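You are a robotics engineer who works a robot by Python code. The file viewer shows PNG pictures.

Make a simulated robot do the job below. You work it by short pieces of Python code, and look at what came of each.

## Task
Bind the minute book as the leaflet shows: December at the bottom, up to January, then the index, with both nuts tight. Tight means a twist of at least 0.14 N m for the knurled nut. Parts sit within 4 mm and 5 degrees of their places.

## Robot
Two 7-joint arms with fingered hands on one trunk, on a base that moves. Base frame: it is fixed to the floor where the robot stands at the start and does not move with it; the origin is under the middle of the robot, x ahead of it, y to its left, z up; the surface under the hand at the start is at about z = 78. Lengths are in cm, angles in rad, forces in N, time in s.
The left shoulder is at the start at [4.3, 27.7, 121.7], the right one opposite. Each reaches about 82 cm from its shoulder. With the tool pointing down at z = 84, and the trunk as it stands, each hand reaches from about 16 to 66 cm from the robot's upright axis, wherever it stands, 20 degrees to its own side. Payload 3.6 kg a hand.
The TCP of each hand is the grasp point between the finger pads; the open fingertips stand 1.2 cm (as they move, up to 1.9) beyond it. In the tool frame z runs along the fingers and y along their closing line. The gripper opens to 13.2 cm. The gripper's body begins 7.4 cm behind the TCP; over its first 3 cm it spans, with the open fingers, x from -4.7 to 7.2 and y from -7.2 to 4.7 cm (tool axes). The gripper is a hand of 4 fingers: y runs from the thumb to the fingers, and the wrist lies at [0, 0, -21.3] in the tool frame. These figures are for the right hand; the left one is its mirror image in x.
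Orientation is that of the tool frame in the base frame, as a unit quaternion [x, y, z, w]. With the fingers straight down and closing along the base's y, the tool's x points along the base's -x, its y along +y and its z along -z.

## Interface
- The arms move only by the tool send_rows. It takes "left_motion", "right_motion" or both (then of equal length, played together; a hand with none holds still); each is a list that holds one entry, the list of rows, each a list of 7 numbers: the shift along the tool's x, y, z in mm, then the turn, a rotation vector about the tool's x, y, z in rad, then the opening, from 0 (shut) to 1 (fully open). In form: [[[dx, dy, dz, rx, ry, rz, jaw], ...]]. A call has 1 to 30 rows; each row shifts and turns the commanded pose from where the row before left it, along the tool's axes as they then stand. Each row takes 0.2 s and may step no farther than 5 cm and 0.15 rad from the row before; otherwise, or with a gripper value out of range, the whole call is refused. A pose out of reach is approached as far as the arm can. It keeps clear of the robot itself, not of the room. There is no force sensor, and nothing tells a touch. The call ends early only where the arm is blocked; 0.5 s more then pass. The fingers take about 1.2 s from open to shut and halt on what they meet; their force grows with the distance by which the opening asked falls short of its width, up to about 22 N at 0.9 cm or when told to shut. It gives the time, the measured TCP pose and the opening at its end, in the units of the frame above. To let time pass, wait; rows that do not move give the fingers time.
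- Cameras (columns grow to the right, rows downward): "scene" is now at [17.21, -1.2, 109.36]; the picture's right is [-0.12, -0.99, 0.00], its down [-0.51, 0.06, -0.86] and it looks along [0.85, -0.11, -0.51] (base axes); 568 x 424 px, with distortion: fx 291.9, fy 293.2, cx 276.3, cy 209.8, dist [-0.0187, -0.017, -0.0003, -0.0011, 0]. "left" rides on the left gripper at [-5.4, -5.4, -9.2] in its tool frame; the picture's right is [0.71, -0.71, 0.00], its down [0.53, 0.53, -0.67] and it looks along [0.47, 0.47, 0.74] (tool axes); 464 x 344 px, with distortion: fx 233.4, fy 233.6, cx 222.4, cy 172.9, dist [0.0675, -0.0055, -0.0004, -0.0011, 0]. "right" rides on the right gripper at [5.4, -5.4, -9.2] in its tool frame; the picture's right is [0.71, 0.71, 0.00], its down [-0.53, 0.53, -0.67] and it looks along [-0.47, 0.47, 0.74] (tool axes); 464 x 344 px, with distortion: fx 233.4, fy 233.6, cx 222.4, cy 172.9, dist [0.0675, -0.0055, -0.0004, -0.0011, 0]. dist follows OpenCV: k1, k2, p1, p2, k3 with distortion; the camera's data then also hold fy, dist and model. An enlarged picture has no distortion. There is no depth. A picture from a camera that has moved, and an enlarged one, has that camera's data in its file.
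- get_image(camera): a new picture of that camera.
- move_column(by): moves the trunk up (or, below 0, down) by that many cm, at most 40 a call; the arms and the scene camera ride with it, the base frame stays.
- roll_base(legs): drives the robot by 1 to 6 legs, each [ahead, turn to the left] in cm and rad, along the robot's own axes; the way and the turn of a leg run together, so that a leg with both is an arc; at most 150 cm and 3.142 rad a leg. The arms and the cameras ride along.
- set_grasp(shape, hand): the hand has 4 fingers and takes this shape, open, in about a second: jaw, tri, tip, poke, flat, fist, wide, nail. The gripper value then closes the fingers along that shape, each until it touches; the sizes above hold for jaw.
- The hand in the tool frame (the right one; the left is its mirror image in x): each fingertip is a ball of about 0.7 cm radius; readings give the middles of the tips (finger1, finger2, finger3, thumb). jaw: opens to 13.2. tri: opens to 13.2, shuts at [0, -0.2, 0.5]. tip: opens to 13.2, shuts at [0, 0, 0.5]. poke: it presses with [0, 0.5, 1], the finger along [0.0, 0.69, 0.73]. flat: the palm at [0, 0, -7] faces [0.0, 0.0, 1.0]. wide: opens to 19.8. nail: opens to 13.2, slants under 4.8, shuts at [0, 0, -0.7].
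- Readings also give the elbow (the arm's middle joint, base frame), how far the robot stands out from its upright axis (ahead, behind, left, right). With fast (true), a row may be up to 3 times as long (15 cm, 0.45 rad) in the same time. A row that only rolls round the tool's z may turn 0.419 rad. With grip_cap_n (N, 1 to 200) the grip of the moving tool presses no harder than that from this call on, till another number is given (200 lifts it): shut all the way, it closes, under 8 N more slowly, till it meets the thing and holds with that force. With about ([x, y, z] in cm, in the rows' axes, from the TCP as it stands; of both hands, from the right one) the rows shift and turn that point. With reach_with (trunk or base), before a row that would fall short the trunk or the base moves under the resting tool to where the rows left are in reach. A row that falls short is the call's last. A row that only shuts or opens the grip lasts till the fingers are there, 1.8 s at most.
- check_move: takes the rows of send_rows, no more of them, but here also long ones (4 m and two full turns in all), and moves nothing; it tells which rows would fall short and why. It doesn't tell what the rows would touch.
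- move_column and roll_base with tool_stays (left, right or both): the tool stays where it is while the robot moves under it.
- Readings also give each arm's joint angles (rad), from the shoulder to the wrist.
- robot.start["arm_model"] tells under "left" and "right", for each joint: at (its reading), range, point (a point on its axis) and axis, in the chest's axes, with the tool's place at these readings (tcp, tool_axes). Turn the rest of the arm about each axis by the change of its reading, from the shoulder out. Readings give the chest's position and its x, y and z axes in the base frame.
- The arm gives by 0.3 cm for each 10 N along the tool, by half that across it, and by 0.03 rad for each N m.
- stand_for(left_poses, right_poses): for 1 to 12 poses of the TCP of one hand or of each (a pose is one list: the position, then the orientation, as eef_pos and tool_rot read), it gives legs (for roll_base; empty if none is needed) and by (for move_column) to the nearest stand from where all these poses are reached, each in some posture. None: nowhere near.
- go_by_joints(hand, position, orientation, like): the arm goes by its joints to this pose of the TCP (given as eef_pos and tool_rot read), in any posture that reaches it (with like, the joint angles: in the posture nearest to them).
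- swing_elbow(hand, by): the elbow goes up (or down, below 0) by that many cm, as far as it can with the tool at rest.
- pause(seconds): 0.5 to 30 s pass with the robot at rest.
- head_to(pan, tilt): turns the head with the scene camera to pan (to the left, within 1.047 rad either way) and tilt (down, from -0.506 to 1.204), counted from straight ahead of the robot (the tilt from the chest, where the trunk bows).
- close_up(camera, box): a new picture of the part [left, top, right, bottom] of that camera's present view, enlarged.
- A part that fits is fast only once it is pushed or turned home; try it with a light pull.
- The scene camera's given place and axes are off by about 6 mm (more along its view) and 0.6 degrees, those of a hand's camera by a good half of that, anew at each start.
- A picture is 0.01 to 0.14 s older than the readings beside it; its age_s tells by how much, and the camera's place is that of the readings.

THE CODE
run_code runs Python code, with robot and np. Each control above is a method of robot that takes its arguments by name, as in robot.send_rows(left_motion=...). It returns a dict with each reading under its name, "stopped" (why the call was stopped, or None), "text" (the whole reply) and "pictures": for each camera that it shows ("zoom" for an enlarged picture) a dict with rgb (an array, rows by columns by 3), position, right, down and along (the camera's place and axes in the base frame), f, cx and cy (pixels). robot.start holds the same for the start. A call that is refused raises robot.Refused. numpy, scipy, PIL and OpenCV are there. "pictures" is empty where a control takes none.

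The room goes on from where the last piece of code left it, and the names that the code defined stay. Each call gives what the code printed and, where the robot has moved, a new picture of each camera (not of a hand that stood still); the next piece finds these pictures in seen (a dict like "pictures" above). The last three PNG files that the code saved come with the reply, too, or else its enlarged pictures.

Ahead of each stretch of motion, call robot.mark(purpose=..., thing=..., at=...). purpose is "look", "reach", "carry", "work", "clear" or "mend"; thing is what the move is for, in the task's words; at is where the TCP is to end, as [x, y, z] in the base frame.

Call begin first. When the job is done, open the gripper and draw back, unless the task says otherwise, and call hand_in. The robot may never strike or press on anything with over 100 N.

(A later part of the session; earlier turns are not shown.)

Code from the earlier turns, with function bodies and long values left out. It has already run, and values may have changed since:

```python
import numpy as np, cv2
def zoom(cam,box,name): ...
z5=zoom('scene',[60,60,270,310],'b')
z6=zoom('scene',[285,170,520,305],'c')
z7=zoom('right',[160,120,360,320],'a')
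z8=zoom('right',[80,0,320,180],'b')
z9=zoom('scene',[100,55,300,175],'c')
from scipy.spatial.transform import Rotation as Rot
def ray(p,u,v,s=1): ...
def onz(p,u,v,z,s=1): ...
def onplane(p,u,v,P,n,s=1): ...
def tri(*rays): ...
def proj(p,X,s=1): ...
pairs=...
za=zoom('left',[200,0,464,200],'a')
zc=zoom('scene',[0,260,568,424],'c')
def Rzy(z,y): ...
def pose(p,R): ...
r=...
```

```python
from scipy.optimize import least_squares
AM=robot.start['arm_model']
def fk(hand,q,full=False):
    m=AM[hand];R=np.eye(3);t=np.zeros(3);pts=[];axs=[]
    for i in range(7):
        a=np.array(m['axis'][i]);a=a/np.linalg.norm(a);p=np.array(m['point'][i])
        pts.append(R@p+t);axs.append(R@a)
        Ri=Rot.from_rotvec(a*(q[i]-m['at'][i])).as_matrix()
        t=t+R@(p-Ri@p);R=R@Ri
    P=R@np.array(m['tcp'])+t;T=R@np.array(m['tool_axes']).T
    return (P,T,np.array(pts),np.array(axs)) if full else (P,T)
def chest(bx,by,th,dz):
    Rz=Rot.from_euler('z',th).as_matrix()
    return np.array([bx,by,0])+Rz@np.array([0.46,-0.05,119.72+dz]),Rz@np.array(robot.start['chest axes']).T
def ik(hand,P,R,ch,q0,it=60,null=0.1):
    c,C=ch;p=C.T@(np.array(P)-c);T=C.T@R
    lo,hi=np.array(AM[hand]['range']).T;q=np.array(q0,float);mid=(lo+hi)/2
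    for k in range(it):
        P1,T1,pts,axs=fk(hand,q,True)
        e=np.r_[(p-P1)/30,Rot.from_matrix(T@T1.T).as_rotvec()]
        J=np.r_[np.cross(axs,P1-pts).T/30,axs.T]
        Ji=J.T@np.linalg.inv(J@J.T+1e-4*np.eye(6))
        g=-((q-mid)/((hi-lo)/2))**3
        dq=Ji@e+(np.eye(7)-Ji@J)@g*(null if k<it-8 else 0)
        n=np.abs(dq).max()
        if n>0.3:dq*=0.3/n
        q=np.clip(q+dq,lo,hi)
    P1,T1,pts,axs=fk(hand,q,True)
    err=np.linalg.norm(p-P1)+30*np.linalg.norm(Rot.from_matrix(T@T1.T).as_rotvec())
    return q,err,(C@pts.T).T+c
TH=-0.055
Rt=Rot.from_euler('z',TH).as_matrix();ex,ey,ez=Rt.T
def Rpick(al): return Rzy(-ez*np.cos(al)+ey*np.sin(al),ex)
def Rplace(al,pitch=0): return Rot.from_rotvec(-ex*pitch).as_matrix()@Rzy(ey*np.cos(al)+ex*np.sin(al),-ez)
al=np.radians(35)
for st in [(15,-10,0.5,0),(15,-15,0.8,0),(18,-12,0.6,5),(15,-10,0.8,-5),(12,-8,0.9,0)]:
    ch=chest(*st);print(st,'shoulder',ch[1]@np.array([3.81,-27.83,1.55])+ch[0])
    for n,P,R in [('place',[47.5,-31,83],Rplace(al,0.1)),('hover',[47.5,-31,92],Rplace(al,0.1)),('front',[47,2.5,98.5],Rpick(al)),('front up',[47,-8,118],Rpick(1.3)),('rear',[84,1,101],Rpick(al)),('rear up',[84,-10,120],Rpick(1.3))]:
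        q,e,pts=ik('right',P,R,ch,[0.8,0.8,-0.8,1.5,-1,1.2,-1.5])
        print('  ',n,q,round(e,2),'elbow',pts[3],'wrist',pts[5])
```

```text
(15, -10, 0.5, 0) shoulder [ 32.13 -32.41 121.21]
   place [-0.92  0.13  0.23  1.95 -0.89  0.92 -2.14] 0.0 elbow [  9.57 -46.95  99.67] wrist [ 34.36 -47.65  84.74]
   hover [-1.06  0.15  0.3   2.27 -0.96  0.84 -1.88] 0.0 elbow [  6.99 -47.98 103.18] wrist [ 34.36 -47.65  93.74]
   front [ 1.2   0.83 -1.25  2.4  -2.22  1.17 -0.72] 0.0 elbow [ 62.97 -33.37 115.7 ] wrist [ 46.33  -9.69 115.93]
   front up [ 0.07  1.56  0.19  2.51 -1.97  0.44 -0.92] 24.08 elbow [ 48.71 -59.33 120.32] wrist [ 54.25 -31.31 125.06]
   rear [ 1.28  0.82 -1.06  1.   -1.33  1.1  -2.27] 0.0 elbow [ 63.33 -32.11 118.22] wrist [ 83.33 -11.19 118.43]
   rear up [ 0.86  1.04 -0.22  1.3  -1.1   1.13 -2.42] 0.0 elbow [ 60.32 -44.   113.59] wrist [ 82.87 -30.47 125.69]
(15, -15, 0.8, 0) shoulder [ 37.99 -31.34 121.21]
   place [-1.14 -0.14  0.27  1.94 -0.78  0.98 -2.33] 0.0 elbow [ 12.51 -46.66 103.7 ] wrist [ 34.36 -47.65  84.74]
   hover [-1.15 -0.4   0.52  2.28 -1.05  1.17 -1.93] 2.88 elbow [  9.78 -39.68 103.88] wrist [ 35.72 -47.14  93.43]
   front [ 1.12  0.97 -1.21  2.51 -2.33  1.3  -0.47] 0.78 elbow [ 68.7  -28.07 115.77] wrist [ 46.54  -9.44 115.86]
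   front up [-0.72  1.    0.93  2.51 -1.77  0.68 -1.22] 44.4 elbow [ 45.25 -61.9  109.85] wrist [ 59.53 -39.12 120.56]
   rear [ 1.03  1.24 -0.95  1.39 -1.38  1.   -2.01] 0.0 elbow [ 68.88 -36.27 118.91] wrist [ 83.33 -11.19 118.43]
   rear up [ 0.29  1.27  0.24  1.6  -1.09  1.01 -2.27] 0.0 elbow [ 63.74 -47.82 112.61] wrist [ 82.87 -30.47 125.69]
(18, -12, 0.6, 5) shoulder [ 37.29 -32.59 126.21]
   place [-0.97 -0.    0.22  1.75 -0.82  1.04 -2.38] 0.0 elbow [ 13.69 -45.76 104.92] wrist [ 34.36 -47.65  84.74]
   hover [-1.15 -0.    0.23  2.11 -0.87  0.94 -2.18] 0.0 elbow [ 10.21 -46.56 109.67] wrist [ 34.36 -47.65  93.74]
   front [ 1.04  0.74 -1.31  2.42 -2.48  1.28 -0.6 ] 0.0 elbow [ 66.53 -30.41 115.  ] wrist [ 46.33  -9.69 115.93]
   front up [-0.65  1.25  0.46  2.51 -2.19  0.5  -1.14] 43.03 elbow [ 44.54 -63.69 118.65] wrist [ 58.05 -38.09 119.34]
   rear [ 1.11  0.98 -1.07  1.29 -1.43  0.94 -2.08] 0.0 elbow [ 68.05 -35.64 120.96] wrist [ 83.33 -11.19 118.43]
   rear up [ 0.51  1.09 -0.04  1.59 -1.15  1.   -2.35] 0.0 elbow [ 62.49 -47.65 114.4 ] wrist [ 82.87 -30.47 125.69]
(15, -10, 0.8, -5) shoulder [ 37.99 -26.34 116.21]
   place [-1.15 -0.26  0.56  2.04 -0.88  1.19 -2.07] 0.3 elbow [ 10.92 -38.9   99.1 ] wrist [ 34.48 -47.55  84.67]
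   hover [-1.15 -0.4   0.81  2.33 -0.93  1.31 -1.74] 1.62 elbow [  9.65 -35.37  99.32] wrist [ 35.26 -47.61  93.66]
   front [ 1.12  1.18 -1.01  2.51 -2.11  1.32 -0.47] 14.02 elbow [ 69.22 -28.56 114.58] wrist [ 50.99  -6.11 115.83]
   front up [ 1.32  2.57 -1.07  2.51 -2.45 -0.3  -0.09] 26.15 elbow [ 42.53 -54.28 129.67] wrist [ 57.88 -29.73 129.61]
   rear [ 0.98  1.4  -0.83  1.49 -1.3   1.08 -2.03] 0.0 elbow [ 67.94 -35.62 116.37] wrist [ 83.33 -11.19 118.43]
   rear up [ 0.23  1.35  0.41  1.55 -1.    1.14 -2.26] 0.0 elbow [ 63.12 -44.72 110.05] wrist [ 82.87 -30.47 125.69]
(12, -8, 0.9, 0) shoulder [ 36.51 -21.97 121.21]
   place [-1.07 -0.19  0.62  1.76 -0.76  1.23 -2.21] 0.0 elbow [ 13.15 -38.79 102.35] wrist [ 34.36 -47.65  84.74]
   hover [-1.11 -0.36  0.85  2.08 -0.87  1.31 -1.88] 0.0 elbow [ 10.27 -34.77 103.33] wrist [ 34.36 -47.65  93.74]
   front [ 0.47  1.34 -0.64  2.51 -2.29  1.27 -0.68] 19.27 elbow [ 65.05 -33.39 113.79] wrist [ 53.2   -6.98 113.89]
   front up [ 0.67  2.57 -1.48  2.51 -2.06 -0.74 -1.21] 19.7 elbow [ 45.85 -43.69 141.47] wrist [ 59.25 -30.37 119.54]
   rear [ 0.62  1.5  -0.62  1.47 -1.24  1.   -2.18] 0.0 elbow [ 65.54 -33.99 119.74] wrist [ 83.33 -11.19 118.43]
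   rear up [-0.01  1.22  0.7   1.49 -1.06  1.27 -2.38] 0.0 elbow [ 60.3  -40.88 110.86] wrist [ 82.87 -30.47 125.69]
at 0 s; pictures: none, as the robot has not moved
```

```python
print('leaflet TL',tri(ray(zc,544,135,2),ray(z7,113,625,2)))
print('leaflet BL',tri(ray(z6,0,290,2),ray(z7,322,172,2)), onz(z7,322,172,78.5,2))
al=np.radians(25)
def rackP(x,dy,z): return np.array([x,1.3+(x-47)*np.tan(TH),0])+ey*dy+ez*z
lo,hi=np.array(AM['right']['range']).T
tests=[('place',[48.8,-31,83.5],Rplace(al,0.1)),('hover',[48.8,-31,92],Rplace(al,0.1)),
('front',rackP(47,3.2,98.5),Rpick(al)),('front pre',rackP(47,1,104),Rpick(al)),('front up',rackP(47,-14,106),Rpick(0.9)),
('mid',rackP(70,3.2,98.5),Rpick(al)),('mid up',rackP(70,-3,118),Rpick(0.9)),('rear',rackP(84,3,101),Rpick(al)),('rear up',rackP(84,-3,120),Rpick(0.9))]
res=[]
import itertools,time
t0=time.time()
for th in (0.0,0.25,0.5,0.75):
  for sx,sy in ((28,-25),(28,-33),(32,-25),(32,-33),(34,-40),(36,-25)):
    for dz in (0,8,14):
        Rz=Rot.from_euler('z',th).as_matrix();b=np.array([sx,sy,0])-Rz@np.array([4.25,-27.9,0])
        ch=chest(b[0],b[1],th,dz);worst=9;wn=''
        for n,P,R in tests:
            q,e,pts=ik('right',P,R,ch,[0.6,0.8,-0.5,1.5,-1,1.2,-1.8],it=30,null=0.2)
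            m=min((q-lo).min(),(hi-q).min(),q[3]-0.35) if e<0.3 else -e/30
            if m<worst:worst=m;wn=n
        res.append((round(worst,2),wn,th,sx,sy,dz,b[:2].round(1)))
res.sort(key=lambda r:-r[0])
for r in res[:25]:print(r)
print(time.time()-t0)
```

```text
leaflet TL (array([ 79.45,  -9.39, 103.9 ]), [1.02, 1.02])
leaflet BL (array([65.94, -9.1 , 79.91]), [0.06, 0.06]) [66.76 -8.32 78.5 ]
(np.float64(-0.12), 'front up', 0.75, 34, -40, 14, array([ 11.9, -22.5]))
(np.float64(-0.14), 'front up', 0.5, 34, -40, 14, array([ 16.9, -17.6]))
(np.float64(-0.15), 'front up', 0.25, 34, -40, 14, array([ 23., -14.]))
(np.float64(-0.16), 'rear', 0.25, 28, -33, 14, array([17., -7.]))
(np.float64(-0.16), 'rear', 0.5, 28, -25, 14, array([10.9, -2.6]))
(np.float64(-0.16), 'rear', 0.5, 28, -33, 14, array([ 10.9, -10.6]))
(np.float64(-0.16), 'rear', 0.75, 28, -33, 14, array([  5.9, -15.5]))
(np.float64(-0.17), 'rear', 0.0, 28, -33, 14, array([23.8, -5.1]))
(np.float64(-0.17), 'front up', 0.0, 34, -40, 14, array([ 29.8, -12.1]))
(np.float64(-0.17), 'rear', 0.25, 28, -25, 14, array([17.,  1.]))
(np.float64(-0.21), 'front up', 0.5, 28, -25, 8, array([10.9, -2.6]))
(np.float64(-0.22), 'front up', 0.5, 32, -25, 14, array([14.9, -2.6]))
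(np.float64(-0.22), 'rear', 0.75, 28, -25, 14, array([ 5.9, -7.5]))
(np.float64(-0.22), 'front up', 0.75, 32, -25, 14, array([ 9.9, -7.5]))
(np.float64(-0.23), 'front up', 0.75, 28, -25, 8, array([ 5.9, -7.5]))
(np.float64(-0.23), 'front up', 0.75, 32, -33, 14, array([  9.9, -15.5]))
(np.float64(-0.24), 'front up', 0.5, 32, -33, 14, array([ 14.9, -10.6]))
(np.float64(-0.25), 'front up', 0.25, 32, -25, 14, array([21.,  1.]))
(np.float64(-0.25), 'front up', 0.75, 28, -33, 8, array([  5.9, -15.5]))
(np.float64(-0.26), 'rear', 0.0, 28, -25, 14, array([23.8,  2.9]))
(np.float64(-0.26), 'front up', 0.0, 32, -25, 14, array([27.8,  2.9]))
(np.float64(-0.26), 'front up', 0.25, 28, -25, 8, array([17.,  1.]))
(np.float64(-0.26), 'front up', 0.25, 32, -33, 14, array([21., -7.]))
(np.float64(-0.27), 'front up', 0.0, 32, -33, 14, array([27.8, -5.1]))
(np.float64(-0.28), 'front up', 0.0, 28, -25, 8, array([23.8,  2.9]))
13.483711004257202
at 0 s; pictures: none, as the robot has not moved
```

```python
from scipy.spatial.transform import Slerp
def interp(keys,dp=4,dr=0.14):
    out=[keys[0]]
    for (p0,r0),(p1,r1) in zip(keys[:-1],keys[1:]):
        p0=np.array(p0,float);p1=np.array(p1,float)
        rv=Rot.from_matrix(r1@r0.T).as_rotvec()
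        n=int(max(1,np.ceil(np.linalg.norm(p1-p0)/dp),np.ceil(np.linalg.norm(rv)/dr)))
        for k in range(1,n+1): out.append((p0+(p1-p0)*k/n,Rot.from_rotvec(rv*k/n).as_matrix()@r0))
    return out
def track(path,ch,q0,verbose=False):
    q=np.array(q0);worst=9;wi=None;minel=999
    for i,(P,R) in enumerate(path):
        q,e,pts=ik('right',P,R,ch,q,it=(40 if i==0 else 12),null=0.15)
        mm=np.minimum(q-lo,hi-q);mm[3]=min(hi[3]-q[3],q[3]-0.3)
        m=mm.min() if e<0.3 else -e/30
        if m<worst:worst=m;wi=(i,int(mm.argmin())+1)
        if verbose: print(i,P.round(0),q,round(e,1),pts[3].round(0),pts[5].round(0))
    return round(float(worst),2),wi
def keysfor(x,al):
    g=rackP(x,3.2,98.5)
    hov=(np.array([48.8,-31,91]),Rplace(al,0.1));pl=(np.array([48.8,-31,83.5]),Rplace(al,0.1))
    if x<62:
        return [(g,Rpick(al)),(g+ez*5,Rpick(al)),(g+ez*7-ey*20,Rpick(al+0.5)),(np.array([54,-28,102]),Rpick(al+1.1)),hov,pl]
    return [(g,Rpick(al)),(g+ez*12,Rpick(al)),(g+ez*21-ey*8,Rpick(al+0.7)),(np.array([56,-24,108]),Rot.from_rotvec(ey*0.9).as_matrix()@Rpick(al+1.3)),hov,pl]
for th in (0.3,0.5,0.7):
  for sx,sy in ((29,-25),(29,-20),(31,-29)):
    for dz in (6,12,17):
        Rz=Rot.from_euler('z',th).as_matrix();b=np.array([sx,sy,0])-Rz@np.array([4.25,-27.9,0])
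        ch=chest(b[0],b[1],th,dz)
        print(th,sx,sy,dz,b[:2].round(1),[track(interp(keysfor(x,al),6,0.25),ch,[1.0,0.8,-1,1.5,-1.5,1.2,-1.5]) for x in (47,50,70,81.3)])
```

```text
0.3 29 -25 6 [16.7  0.4] [(-2.13, (17, 2)), (-1.34, (8, 7)), (0.42, (14, 1)), (0.43, (15, 1))]
0.3 29 -25 12 [16.7  0.4] [(-0.29, (4, 4)), (-0.09, (8, 7)), (0.45, (7, 7)), (0.35, (5, 7))]
0.3 29 -25 17 [16.7  0.4] [(0.02, (4, 4)), (0.09, (4, 4)), (0.36, (7, 7)), (0.26, (5, 7))]
0.3 29 -20 6 [16.7  5.4] [(-2.04, (17, 2)), (-2.04, (17, 2)), (0.4, (7, 7)), (0.36, (5, 7))]
0.3 29 -20 12 [16.7  5.4] [(-0.32, (3, 4)), (-0.75, (5, 7)), (0.34, (7, 7)), (0.27, (5, 7))]
0.3 29 -20 17 [16.7  5.4] [(-0.02, (3, 4)), (-0.31, (8, 6)), (0.08, (16, 4)), (0.08, (17, 4))]
0.3 31 -29 6 [18.7 -3.6] [(-0.79, (4, 4)), (-0.48, (4, 4)), (0.36, (8, 4)), (0.37, (15, 1))]
0.3 31 -29 12 [18.7 -3.6] [(-0.42, (4, 4)), (-0.19, (4, 4)), (0.46, (7, 4)), (0.45, (5, 7))]
0.3 31 -29 17 [18.7 -3.6] [(-0.07, (4, 4)), (0.05, (4, 4)), (0.41, (8, 7)), (0.36, (5, 7))]
0.5 29 -25 6 [11.9 -2.6] [(-0.6, (4, 4)), (-0.31, (4, 4)), (0.34, (14, 1)), (0.35, (15, 1))]
0.5 29 -25 12 [11.9 -2.6] [(-0.27, (4, 4)), (-0.04, (4, 4)), (0.37, (7, 7)), (0.32, (5, 7))]
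0.5 29 -25 17 [11.9 -2.6] [(0.02, (4, 4)), (0.1, (4, 4)), (0.32, (7, 7)), (0.23, (5, 7))]
0.5 29 -20 6 [11.9  2.4] [(-0.59, (3, 4)), (-2.08, (17, 2)), (0.12, (6, 7)), (0.33, (5, 7))]
0.5 29 -20 12 [11.9  2.4] [(-1.62, (5, 1)), (-0.07, (3, 4)), (0.21, (6, 7)), (0.24, (5, 7))]
0.5 29 -20 17 [11.9  2.4] [(0.0, (3, 4)), (0.08, (3, 4)), (0.14, (16, 4)), (0.14, (17, 4))]
0.5 31 -29 6 [13.9 -6.6] [(-0.78, (4, 4)), (-0.48, (4, 4)), (0.29, (14, 1)), (0.3, (15, 1))]
0.5 31 -29 12 [13.9 -6.6] [(-0.41, (4, 4)), (-0.18, (4, 4)), (0.39, (14, 1)), (0.4, (15, 1))]
0.5 31 -29 17 [13.9 -6.6] [(-0.06, (4, 4)), (0.05, (4, 4)), (0.39, (7, 7)), (0.33, (5, 7))]
0.7 29 -25 6 [ 7.8 -6.4] [(-0.64, (4, 4)), (-0.33, (4, 4)), (-0.77, (10, 7)), (0.3, (15, 1))]
0.7 29 -25 12 [ 7.8 -6.4] [(-0.22, (4, 4)), (-0.03, (5, 1)), (0.2, (6, 7)), (0.27, (5, 7))]
0.7 29 -25 17 [ 7.8 -6.4] [(0.03, (3, 4)), (0.1, (3, 4)), (0.24, (6, 7)), (0.2, (5, 7))]
0.7 29 -20 6 [ 7.8 -1.4] [(-0.6, (3, 4)), (-0.3, (3, 4)), (-2.08, (16, 2)), (0.22, (6, 7))]
0.7 29 -20 12 [ 7.8 -1.4] [(-3.87, (8, 2)), (-0.06, (4, 5)), (-0.01, (5, 7)), (0.18, (5, 7))]
0.7 29 -20 17 [ 7.8 -1.4] [(0.0, (3, 4)), (0.07, (5, 1)), (0.05, (5, 7)), (0.11, (5, 7))]
0.7 31 -29 6 [  9.8 -10.4] [(-0.95, (5, 4)), (-0.47, (4, 4)), (0.16, (6, 7)), (0.25, (15, 1))]
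0.7 31 -29 12 [  9.8 -10.4] [(-0.4, (4, 4)), (-0.17, (4, 4)), (0.34, (14, 1)), (0.35, (15, 1))]
0.7 31 -29 17 [  9.8 -10.4] [(-0.05, (4, 4)), (0.06, (4, 4)), (0.36, (6, 7)), (0.3, (5, 7))]
at 0 s; pictures: none, as the robot has not moved
```

```python
robot.mark(purpose='reach',thing='December leaf',at=[70,2,99])
LOG=[]
def keep(r):
    global ST
    if 'right_eef_pos' in r: ST=r
    return r
r=keep(robot.move_column(by=10));print(r['stopped'])
r=keep(robot.roll_base(legs=[[6,-0.35],[7.5,0.75]]));print(r['text'])
r=keep(robot.head_to(pan=-0.85,tilt=0.62));print(r['text'])
```

```text
None
t: 5.8
left_eef_pos: [48.97, 27.96, 118.82]
left_tool_rot: [-0.202, 0.979, 0.0, -0.001]
left_width: 13.2
left_shape: jaw
left_fingertips: [[-7.27, 0.01, 0.46], [-0.08, 7.36, 0.53], [7.37, -0.05, 0.57], [0.03, -7.27, 0.58]]
left_joint angles: [1.497, 0.799, -1.075, 1.728, -1.459, 1.752, -0.323]
left_elbow: [27.94, 46.89, 134.78]
right_eef_pos: [67.53, -8.65, 119.46]
right_tool_rot: [-0.202, 0.979, 0.001, 0.0]
right_width: 13.18
right_shape: jaw
right_fingertips: [[7.23, 0.04, 0.49], [-0.04, 7.2, 0.58], [-7.19, -0.03, 0.51], [0.01, -7.29, 0.62]]
right_joint angles: [1.323, 1.037, -0.906, 1.7, -1.51, 1.843, 2.513]
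right_elbow: [58.75, -34.97, 133.08]
trunk travel left (down, up): [-57.5, 10.1]
robot x, y, heading: [14.25, -2.81, 0.405]
stands out: [55.1, 26.0, 46.6, 54.7]
chest position: [14.02, -2.61, 129.83]
chest axes: [[0.9177, 0.3971, -0.0038], [-0.3971, 0.9178, 0.0001], [0.0035, 0.0014, 1.0]]
head pan, tilt: [-0.126, 0.534]
t: 7.3
left_eef_pos: [48.92, 27.97, 118.81]
left_tool_rot: [-0.204, 0.979, 0.0, -0.002]
left_width: 13.2
left_shape: jaw
left_fingertips: [[-7.27, 0.01, 0.46], [-0.08, 7.36, 0.53], [7.37, -0.05, 0.57], [0.03, -7.27, 0.58]]
left_joint angles: [1.497, 0.799, -1.075, 1.728, -1.461, 1.752, -0.325]
left_elbow: [27.94, 46.89, 134.78]
right_eef_pos: [67.56, -8.67, 119.34]
right_tool_rot: [-0.202, 0.979, 0.001, 0.0]
right_width: 13.18
right_shape: jaw
right_fingertips: [[7.23, 0.04, 0.49], [-0.04, 7.2, 0.58], [-7.19, -0.03, 0.51], [0.01, -7.29, 0.62]]
right_joint angles: [1.323, 1.037, -0.906, 1.702, -1.51, 1.843, 2.513]
right_elbow: [58.54, -35.05, 133.11]
trunk travel left (down, up): [-57.5, 10.1]
robot x, y, heading: [14.26, -2.81, 0.405]
stands out: [55.1, 25.9, 46.6, 54.7]
chest position: [13.77, -2.47, 129.79]
chest axes: [[0.9175, 0.3978, -0.0032], [-0.3978, 0.9175, 0.0], [0.003, 0.0013, 1.0]]
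head pan, tilt: [-0.848, 0.618]
at 7 s; pictures: scene, right, left
```

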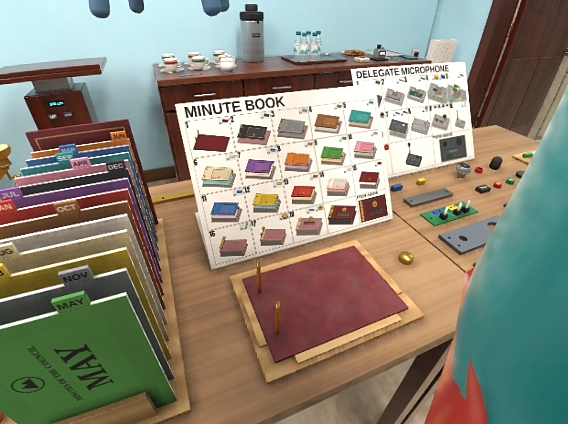

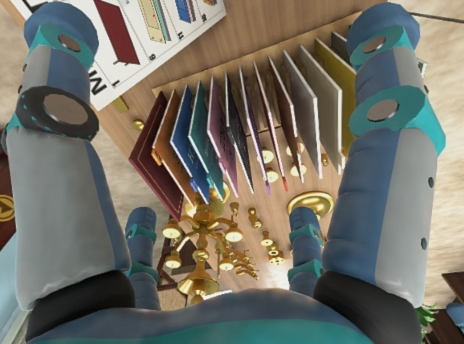

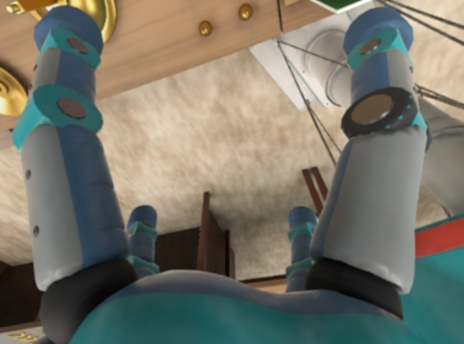

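```python
S1=seen['scene'];R1=seen['right']
print({a:b for a,b in S1.items() if a!='rgb'})
y1=zoom('right',[100,20,360,230],'a')
y2=zoom('scene',[220,235,430,390],'b')
y3=zoom('scene',[0,115,230,290],'c')
```

```text
{'position': array([ 29.21,  -3.65, 118.68]), 'right': array([-0.43, -0.91,  0.  ]), 'down': array([-0.53,  0.25, -0.81]), 'along': array([ 0.74, -0.35, -0.58]), 'f': 291.9, 'cx': 276.3, 'cy': 209.8, 'fy': 293.2, 'dist': array([-0.02, -0.02, -0.  , -0.  ,  0.  ]), 'model': 'radial', 'age_s': 0.054}
at 7 s; pictures: a.png, b.png, c.png
```

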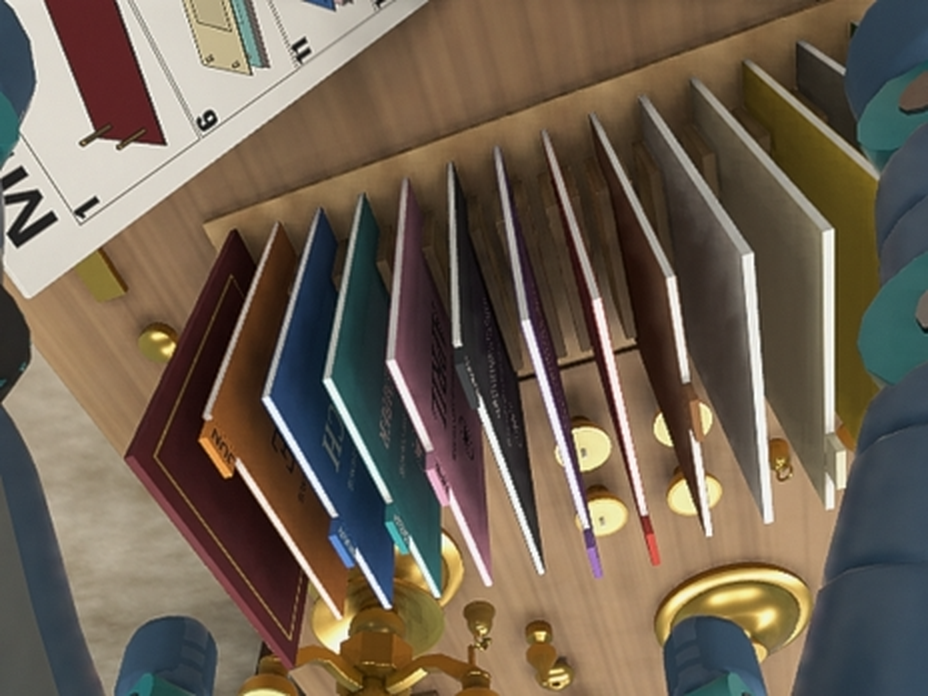

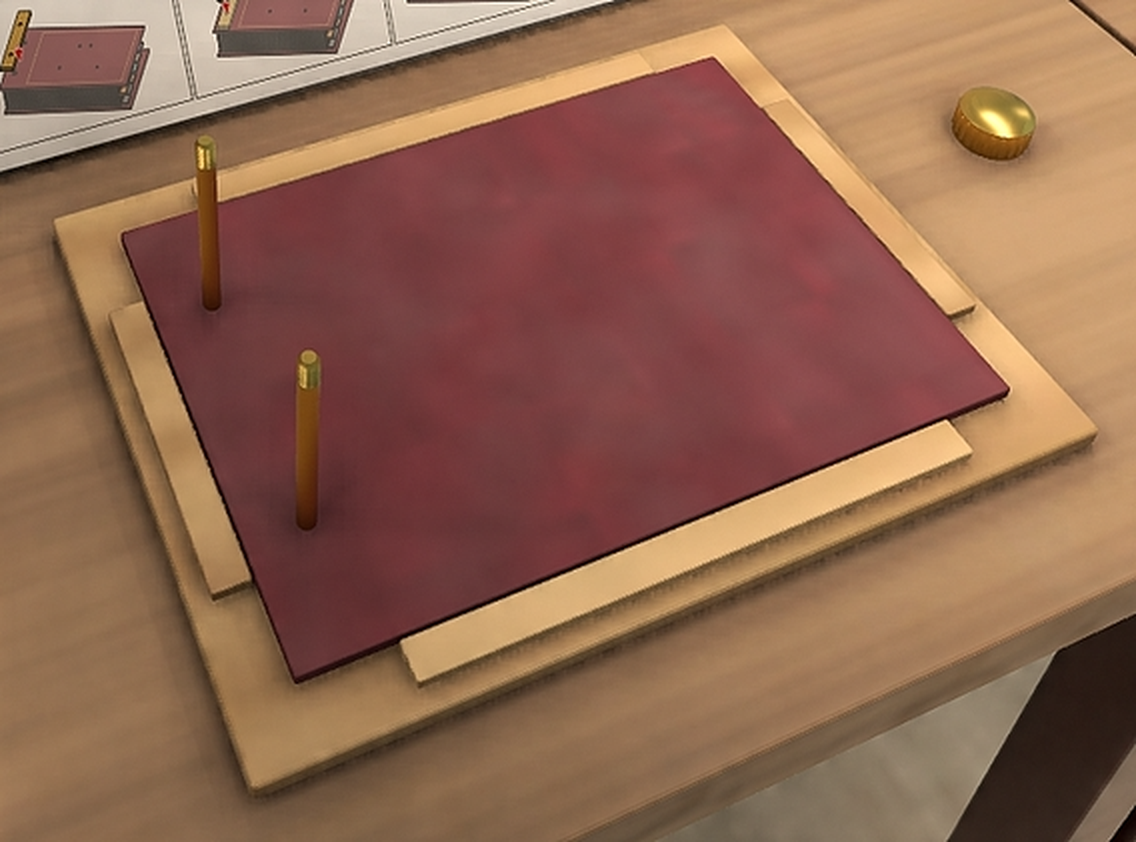

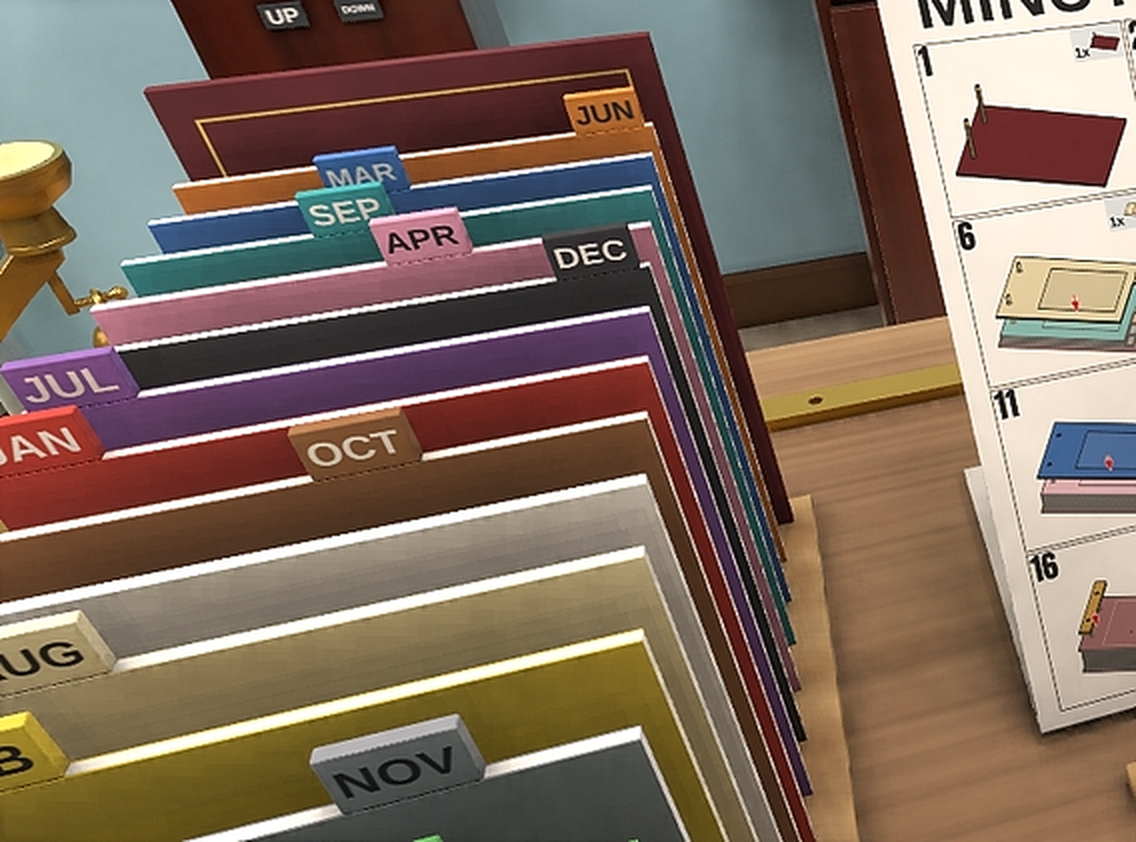

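```python
def meas(hand='right',st=None):
    st=st or ST
    return np.array(st[hand+'_eef_pos'],float),Rot.from_quat(st[hand+'_tool_rot']).as_matrix()
CMD={};JAW={'right':1.0,'left':1.0}
def sync(hand='right'): CMD[hand]=meas(hand)
def rows_of(poses,jaws,hand='right'):
    p,R=CMD[hand];rows=[]
    for (p1,R1_),j in zip(poses,jaws):
        d=R.T@(np.array(p1)-p)*10;rv=Rot.from_matrix(R.T@R1_).as_rotvec()
        rows.append([float(a) for a in d]+[float(a) for a in rv]+[float(np.clip(j,0,1))]);p,R=np.array(p1,float),R1_
    return rows
def dense(keys,smooth=0):
    # keys: list of (p,R,jaw); returns finely sampled path, corners rounded over 'smooth' cm
    P=[];Q=[];J=[]
    for (p0,r0,j0),(p1,r1,j1) in zip(keys[:-1],keys[1:]):
        p0=np.array(p0,float);p1=np.array(p1,float);rv=Rot.from_matrix(r1@r0.T).as_rotvec()
        n=int(max(2,np.ceil(max(np.linalg.norm(p1-p0),np.linalg.norm(rv)*25)/0.1)))
        t=np.arange(n)/n
        P.append(p0+np.outer(t,p1-p0));Q.append((Rot.from_rotvec(np.outer(t,rv))*Rot.from_matrix(r0)).as_quat());J.append(j0+(j1-j0)*t)
    P.append([keys[-1][0]]);Q.append([Rot.from_matrix(keys[-1][1]).as_quat()]);J.append([keys[-1][2]])
    P=np.concatenate(P);Q=np.concatenate(Q);J=np.concatenate(J)
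    for i in range(1,len(Q)):
        if Q[i]@Q[i-1]<0:Q[i]=-Q[i]
    if smooth>0:
        w=int(smooth/0.1);n=len(P);P2=P.copy();Q2=Q.copy()
        for i in range(n):
            k=min(w,i,n-1-i);P2[i]=P[i-k:i+k+1].mean(0);Q2[i]=Q[i-k:i+k+1].mean(0)
        P,Q=P2,Q2/np.linalg.norm(Q2,axis=1,keepdims=True)
    return P,Rot.from_quat(Q),J
def plan(keys,hand='right',v=3.5,w=0.13,smooth=0,acc=0.4):
    ks=[(CMD[hand][0],CMD[hand][1],JAW[hand])]
    for k in keys: ks.append((np.array(k[0],float),k[1],k[2] if len(k)>2 and k[2] is not None else ks[-1][2]))
    P,Rr,J=dense(ks,smooth)
    ds=np.maximum(np.linalg.norm(np.diff(P,axis=0),axis=1)/v,(Rr[1:]*Rr[:-1].inv()).magnitude()/w)+1e-7
    s=np.r_[0,np.cumsum(ds)];L=s[-1];n=1
    while True:
        sp=np.minimum(1,np.minimum(np.arange(1,n+1),np.arange(n,0,-1))*acc)
        if sp.sum()>=L:break
        n+=1
    ss=np.cumsum(sp)/sp.sum()*L;idx=np.interp(ss,s,np.arange(len(s)))
    sl=Slerp(np.arange(len(s)),Rr);Rs=sl(np.clip(idx,0,len(s)-1)).as_matrix()
    Ps=np.stack([np.interp(idx,np.arange(len(s)),P[:,k]) for k in range(3)],1)
    return list(zip(Ps,Rs)),list(np.interp(idx,np.arange(len(s)),J))
def send(poses,jaws,hand='right',**kw):
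    r=None
    for i in range(0,len(poses),30):
        rows=rows_of(poses[i:i+30],jaws[i:i+30],hand)
        r=keep(robot.send_rows(**{hand+'_motion':[rows]},**kw))
        CMD[hand]=(np.array(poses[i:i+30][-1][0],float),poses[i:i+30][-1][1]);JAW[hand]=float(jaws[i:i+30][-1])
        p,R=meas(hand)
        e=p-CMD[hand][0];er=Rot.from_matrix(R@CMD[hand][1].T).as_rotvec()
        print('t',r['t'],'rows',len(rows),'pos',p,'err',e,'rot err deg',np.degrees(er),'w',r[hand+'_width'],'stopped',r['stopped'])
        if r['stopped'] or np.linalg.norm(e)>1.5:
            print(r['text']);raise RuntimeError('short')
    return r
def go(keys,hand='right',v=3.5,w=0.13,smooth=0,acc=0.4,**kw):
    return send(*plan(keys,hand,v,w,smooth,acc),hand,**kw)
def check(keys,hand='right',v=3.5,w=0.13,smooth=0,**kw):
    po,ja=plan(keys,hand,v,w,smooth)
    if len(po)>30:
        ix=np.unique(np.linspace(0,len(po)-1,30).round().astype(int));po=[po[i] for i in ix];ja=[ja[i] for i in ix]
    r=robot.check_move(**{hand+'_motion':[rows_of(po,ja,hand)]},**kw);print(len(po),r['text'])
def grip(j,hand='right',**kw):
    return send([CMD[hand]],[j],hand,**kw)
r=keep(robot.set_grasp(shape='tip',hand='right'));print(r['right_fingertips'],r['right_width'])
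sync('right');sync('left')
p0,Rn=CMD['right']
pre=rackP(70,1.2,109);Rp=Rpick(np.radians(25))
Rz=lambda a:Rot.from_euler('z',a).as_matrix()
keys=[(p0+(pre-p0)*[.3,.3,.1],Rz(1.4)@Rn,0.7),(p0+(pre-p0)*[.65,.65,.4],Rot.from_rotvec(ex*0.15).as_matrix()@Rz(2.8)@Rn,0.4),(pre,Rp,0.1)]
check(keys,w=0.28,smooth=3)
```

```text
[[9.4, -0.01, -0.84], [-0.04, 7.2, 0.58], [-9.35, 0.02, -0.81], [0.01, -7.29, 0.62]] 13.19
17 every row is in reach
right fingertips at the last pose, as now bent (base frame): [[70.4, 9.4, 113.9], [77.2, 1.1, 108.7], [69.5, -7.6, 105.9], [62.7, 1.9, 108.7]]
at 8 s; pictures: scene
```

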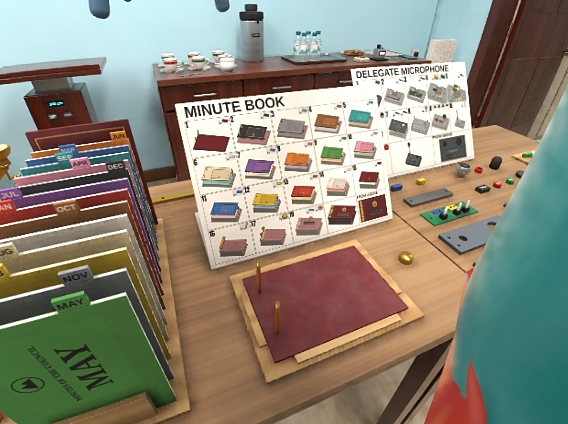

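```python
go(keys,w=0.28,smooth=3,fast=True)
print(ST['text'])
```

```text
t 12.8 rows 17 pos [ 69.97   1.38 109.16] err [-0.1   0.15  0.16] rot err deg [ 0.08 -0.05 -0.01] w 1.35 stopped None
t: 12.8
left_eef_pos: [49.0, 27.96, 118.74]
left_tool_rot: [-0.203, 0.979, -0.001, -0.001]
left_width: 13.2
left_shape: jaw
left_fingertips: [[-7.27, 0.01, 0.46], [-0.08, 7.36, 0.53], [7.37, -0.05, 0.57], [0.03, -7.27, 0.58]]
left_joint angles: [1.489, 0.799, -1.079, 1.733, -1.468, 1.745, -0.323]
left_elbow: [27.91, 47.23, 134.94]
right_eef_pos: [69.97, 1.38, 109.16]
right_tool_rot: [0.709, 0.671, 0.158, -0.149]
right_width: 1.35
right_shape: tip
right_fingertips: [[9.6, 0.06, -0.95], [0.01, 1.32, 0.44], [-9.56, -0.02, -0.96], [0.03, -1.35, 0.48]]
right_joint angles: [1.108, 0.934, -0.962, 1.635, -1.63, 1.241, -1.82]
right_elbow: [58.08, -34.36, 126.36]
right joints allow a turn about the tool's z of: [4.887, -1.047]
trunk travel left (down, up): [-57.5, 10.1]
robot x, y, heading: [14.25, -2.81, 0.405]
stands out: [57.9, 25.7, 46.6, 54.0]
chest position: [13.97, -2.63, 130.29]
chest axes: [[0.9178, 0.397, -0.0032], [-0.397, 0.9178, -0.0001], [0.0029, 0.0013, 1.0]]
head pan, tilt: [-0.848, 0.618]
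at 13 s; pictures: scene, right
```

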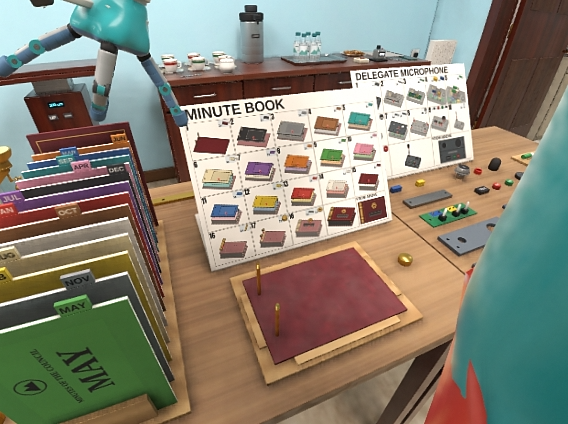

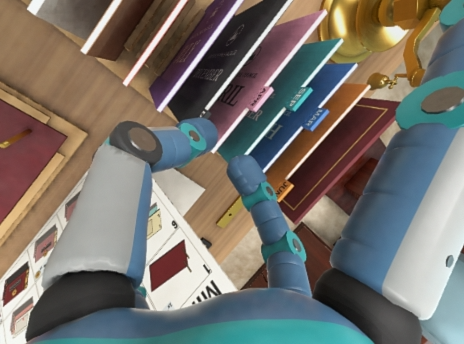

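```python
S2=seen['scene'];R2=seen['right'];ST2=ST
x1=zoom('right',[110,0,410,230],'a')
x2=zoom('right',[140,150,330,310],'b')
x3=zoom('scene',[0,20,240,200],'c')
```

```text
at 13 s; pictures: a.png, b.png, c.png
```

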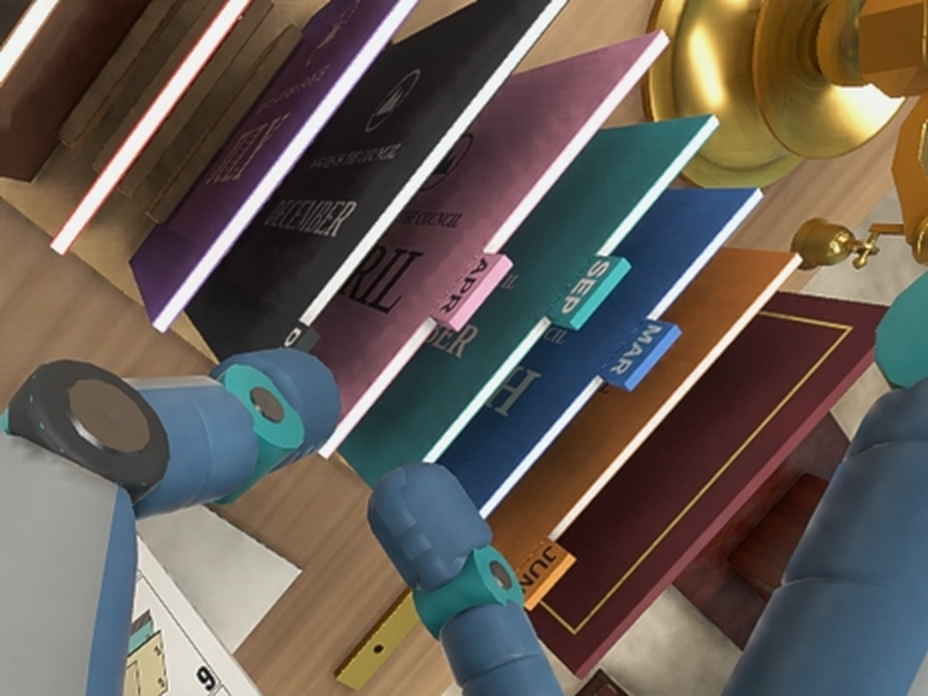

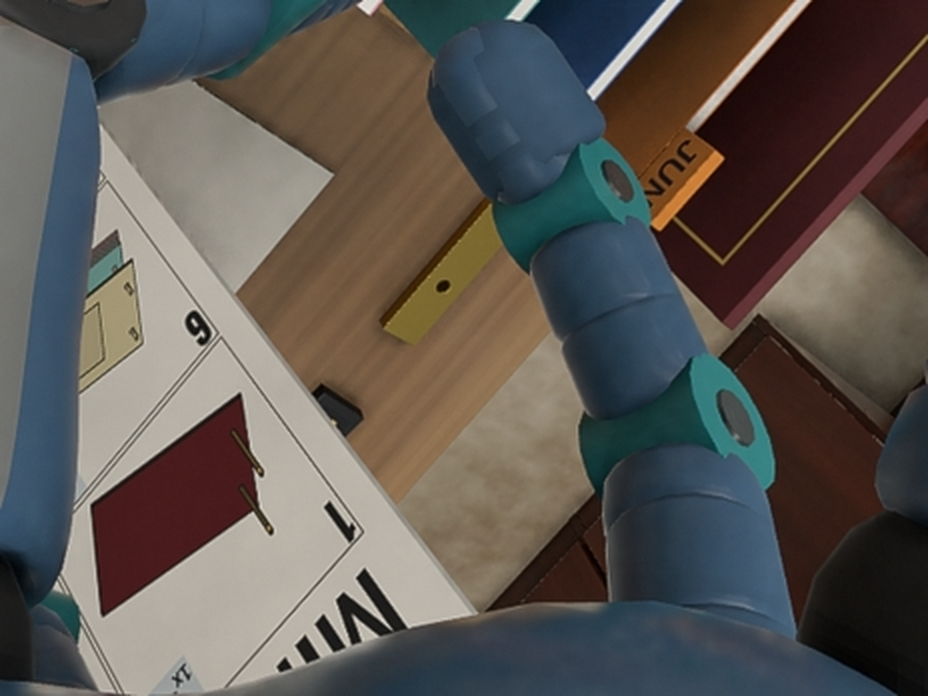

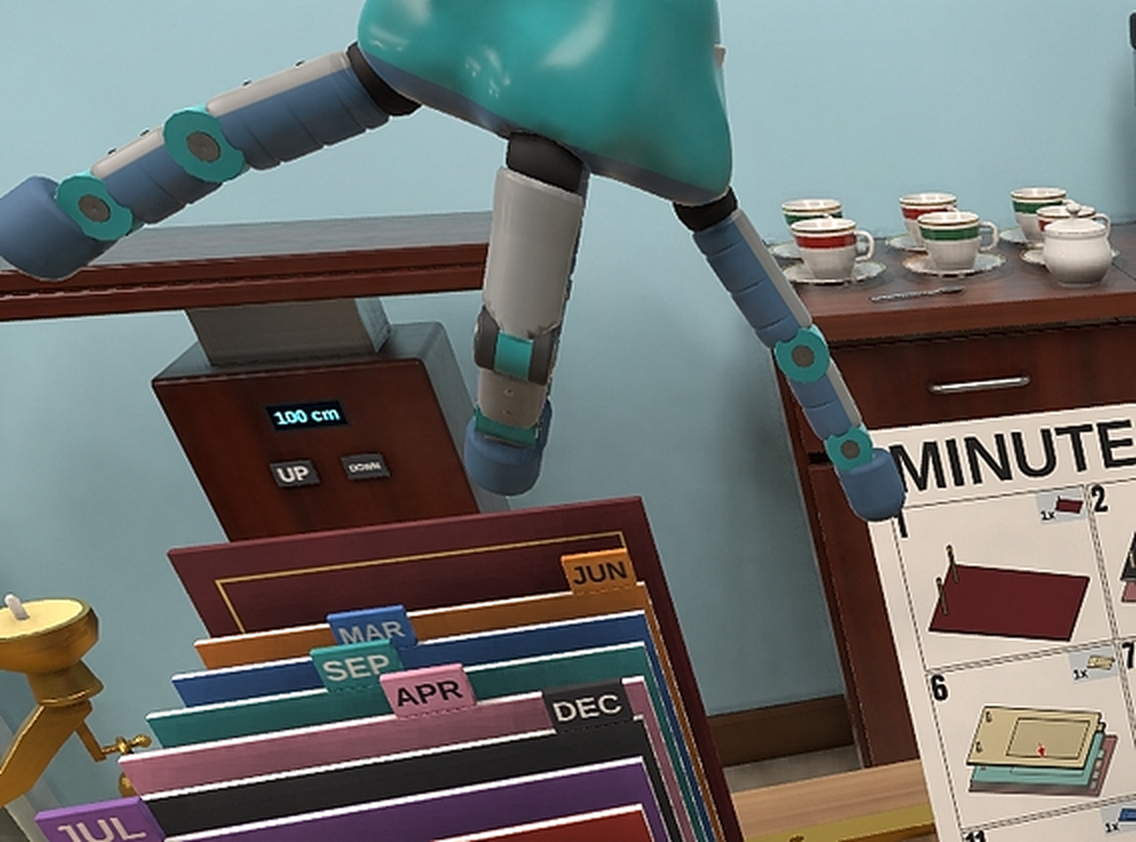

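```python
OBS=[]
def add(view,p,d):
    for k,uv in d.items(): OBS.append((view,p,k,uv))
add('R1',y1,{'COV TR':(131,457),'JUN TR':(207,415),'MAR TR':(267,398),'SEP TR':(328,379),'APR TR':(392,361),'DEC TR':(457,344),'JUL TR':(527,320),'JAN TR':(597,298),'OCT TR':(670,276),'IDX TR':(747,253),'AUG TR':(827,230),
'JUN TL':(341,615),'MAR TL':(388,607),'SEP TL':(438,597),'APR TL':(489,584),'AUG TL':(830,507),'DEC BR':(451,162),'JUL BR':(498,146),'JAN BR':(545,131),'OCT BR':(593,114),'IDX BR':(643,97),'AUG BR':(694,80),'FEB BR':(747,62),'NOV BR':(801,42),'leaflet TL':(28,298),'rack FR':(204,222)})
add('R2',x1,{'JAN TR':(59,250),'JUL TR':(160,329),'APR TR':(326,455),'APR TL':(661,35),'SEP TL':(711,119),'MAR TL':(756,191),'JUN TL':(796,257),'COV TR':(582,675)})
add('S1',y3,{'COV TR':(649,34),'JUN TR':(652,123),'MAR TR':(652,153),'SEP TR':(651,186),'APR TR':(650,223),'DEC TR':(650,263),'JUL TR':(648,310),'JAN TR':(647,358),'OCT TR':(646,414),'IDX TR':(645,476),'AUG TR':(643,549),'FEB TR':(642,632),'NOV TR':(639,730),'COV TL':(145,90),'JUN TL':(173,187),'MAR TL':(149,222),'SEP TL':(121,262),'APR TL':(91,308),'rack FR':(811,495),'DEC BR':(804,739),'JUL BR':(808,794)})
add('S0',z9,{'COV TR':(780,203),'JUN TR':(766,281),'MAR TR':(762,295),'SEP TR':(757,309),'APR TR':(752,326),'DEC TR':(745,345),'JUL TR':(740,364),'JAN TR':(733,385),'OCT TR':(725,408),'IDX TR':(717,435),'AUG TR':(707,465),'FEB TR':(696,499),'NOV TR':(683,539),'COV TL':(358,203),'JUN TL':(361,283),'MAR TL':(341,298),'SEP TL':(317,313),'AUG TL':(66,473),'leaflet TL':(997,141),'rack FR':(832,745)})
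add('R0',z7,{'OCT TR':(533,513),'JAN TR':(481,531),'JUL TR':(436,550),'DEC TR':(390,568),'APR TR':(348,582),'SEP TR':(309,598),'MAR TR':(272,613),'JUN TR':(236,625),'DEC BR':(376,265),'JUL BR':(410,246),'JAN BR':(443,226),'OCT BR':(478,205),'IDX BR':(515,183),'AUG BR':(555,160),'FEB BR':(596,136),'NOV BR':(639,110)})
add('S0',z6,{k:v[0] for k,v in pairs.items()});add('R0',z8,{k:v[1] for k,v in pairs.items()})
add('S0',z6,{'cover NR':(881,577),'jig NR':(968,631),'jig FR':(660,302)});add('R0',z8,{'jig FR':(85,192)})
add('S1',y2,{'post near base':(307,524),'post far base':(212,305),'post near tip':(309,356),'post far tip':(205,141),'cover NL':(297,680),'cover FL':(122,234),'cover FR':(714,57),'cover NR':(1009,391),'jig NL':(254,791),'jig FL':(53,219),'jig FR':(722,24),'jig NR':(1097,433)})
add('S2',x3,{'COV TR':(641,497),'COV TL':(167,551),'JUN TL':(194,644),'MAR TL':(171,677),'SEP TL':(146,716),'APR TL':(118,759),'JUN TR':(646,584),'MAR TR':(646,614),'SEP TR':(646,644),'APR TR':(646,678),'JUL TR':(644,760),'JAN TR':(643,805)})
def camR(p): 
    M=np.stack([p['right'],p['down'],p['along']],1);return Rot.from_matrix(M).as_matrix()
def corr(p,d):
    M=camR(p);q=dict(p);q['position']=np.array(p['position'])+M@d[:3];M2=M@Rot.from_rotvec(d[3:6]).as_matrix()
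    q['right'],q['down'],q['along']=M2.T;return q
views=sorted(set(o[0] for o in OBS));names=sorted(set(o[2] for o in OBS))
X0=np.array([tri(*[ray(o[1],*o[3],2) for o in OBS if o[2]==n])[0] for n in names])
pt,Rt2=meas('right',ST2)
fixedpts=[('S2',x3,pt+Rt2@[0.03,-1.35,0.48],(503,463)),('S2',x3,pt+Rt2@[-9.56,0,-0.96],(877,494))]
def unpack(x): return {'S':x[:6],'R':x[6:12]},{v:x[12+6*i:18+6*i] for i,v in enumerate(views)},x[12+6*len(views):].reshape(-1,3)
def resid(x):
    m,vv,X=unpack(x);r=[];cache={}
    for v,p,n,uv in OBS:
        if id(p) not in cache: cache[id(p)]=corr(p,m[v[0]]+vv[v])
        r+=list((proj(cache[id(p)],X[names.index(n)],2)[0]-uv)/1.5)
    for v,p,P,uv in fixedpts: r+=list((proj(cache[id(p)],P,2)[0]-uv)/4)
    r+=list(m['S']/[.4,.4,.6,.007,.007,.007])+list(m['R']/[.22,.22,.3,.004,.004,.004])
    for v in views: r+=list(vv[v]/([.15]*3+[.003]*3 if v[0]=='S' else [.08]*3+[.002]*3))
    return np.array(r)
sol=least_squares(resid,np.r_[np.zeros(12+6*len(views)),X0.ravel()],loss='soft_l1',x_scale='jac',max_nfev=25)
m,vv,X=unpack(sol.x);MOUNT=m
np.set_printoptions(precision=3)
print(m);print(vv)
np.set_printoptions(precision=2)
rr=resid(sol.x)[:2*len(OBS)].reshape(-1,2)*1.5;print('rms',np.sqrt((rr**2).mean()),[(OBS[i][0],OBS[i][2],rr[i]) for i in np.where(np.abs(rr).max(1)>3)[0]],resid(sol.x)[2*len(OBS):][:4]*4)
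PT=dict(zip(names,X))
for n in names:print(n,PT[n])
```

```text
{'S': array([-0.066,  0.127, -1.487, -0.007,  0.002, -0.013]), 'R': array([-0.13 ,  0.205,  0.344, -0.   ,  0.   ,  0.001])}
{'R0': array([ 0.019, -0.006,  0.018,  0.001, -0.   , -0.003]), 'R1': array([-0.026,  0.04 ,  0.022, -0.002,  0.   ,  0.   ]), 'R2': array([-0.008, -0.01 , -0.023,  0.001,  0.   ,  0.002]), 'S0': array([ 0.075,  0.05 , -0.044, -0.002,  0.   , -0.001]), 'S1': array([ 0.039, -0.037, -0.065, -0.   , -0.001,  0.   ]), 'S2': array([-0.175,  0.006,  0.075,  0.001,  0.001, -0.   ])}
rms 0.7426553035075263 [('S1', 'jig FR', array([3.12, 1.39]))] [-0.39 -3.92 -6.4  10.08]
APR TL [74.02 15.1  99.69]
APR TR [73.36  0.28 99.78]
AUG BR [55.84  1.25 78.71]
AUG TL [56.61 15.98 99.63]
AUG TR [55.93  1.15 99.73]
COV TL [ 85.56  14.97 102.13]
COV TR [ 84.88  -0.77 102.22]
DEC BR [70.39  0.38 78.74]
DEC TR [70.47  0.45 99.77]
FEB BR [52.93  1.39 78.77]
FEB TR [53.06  1.3  99.71]
IDX BR [58.76  1.05 78.74]
IDX TR [58.83  0.99 99.75]
JAN BR [64.56  0.78 78.71]
JAN TR [64.6   0.72 99.77]
JUL BR [67.41  0.58 78.77]
JUL TR [67.49  0.57 99.75]
JUN TL [82.78 14.68 99.69]
JUN TR [82.02 -0.16 99.82]
MAR TL [79.86 14.8  99.71]
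MAR TR [79.08 -0.03 99.83]
NOV BR [50.02  1.47 78.81]
NOV TR [50.17  1.46 99.68]
OCT BR [61.67  0.9  78.73]
OCT TR [61.73  0.86 99.75]
SEP TL [76.96 14.96 99.7 ]
SEP TR [76.19  0.12 99.83]
cover FL [ 61.88 -12.61  79.26]
cover FR [ 60.59 -35.81  79.57]
cover NL [ 46.14 -11.76  79.19]
cover NR [ 44.91 -34.96  79.5 ]
jig FL [ 63.84 -10.78  78.78]
jig FR [ 62.29 -37.71  79.1 ]
jig NL [44.4  -9.81 78.47]
jig NR [ 43.   -36.79  78.81]
leaflet TL [ 82.12  -8.89 104.59]
post far base [ 57.91 -14.25  79.33]
post far tip [ 57.9  -14.18  86.75]
post near base [ 49.88 -13.83  79.32]
post near tip [ 49.92 -13.79  86.76]
rack FR [86.39 -1.95 78.94]
at 13 s; pictures: none, as the robot has not moved
```

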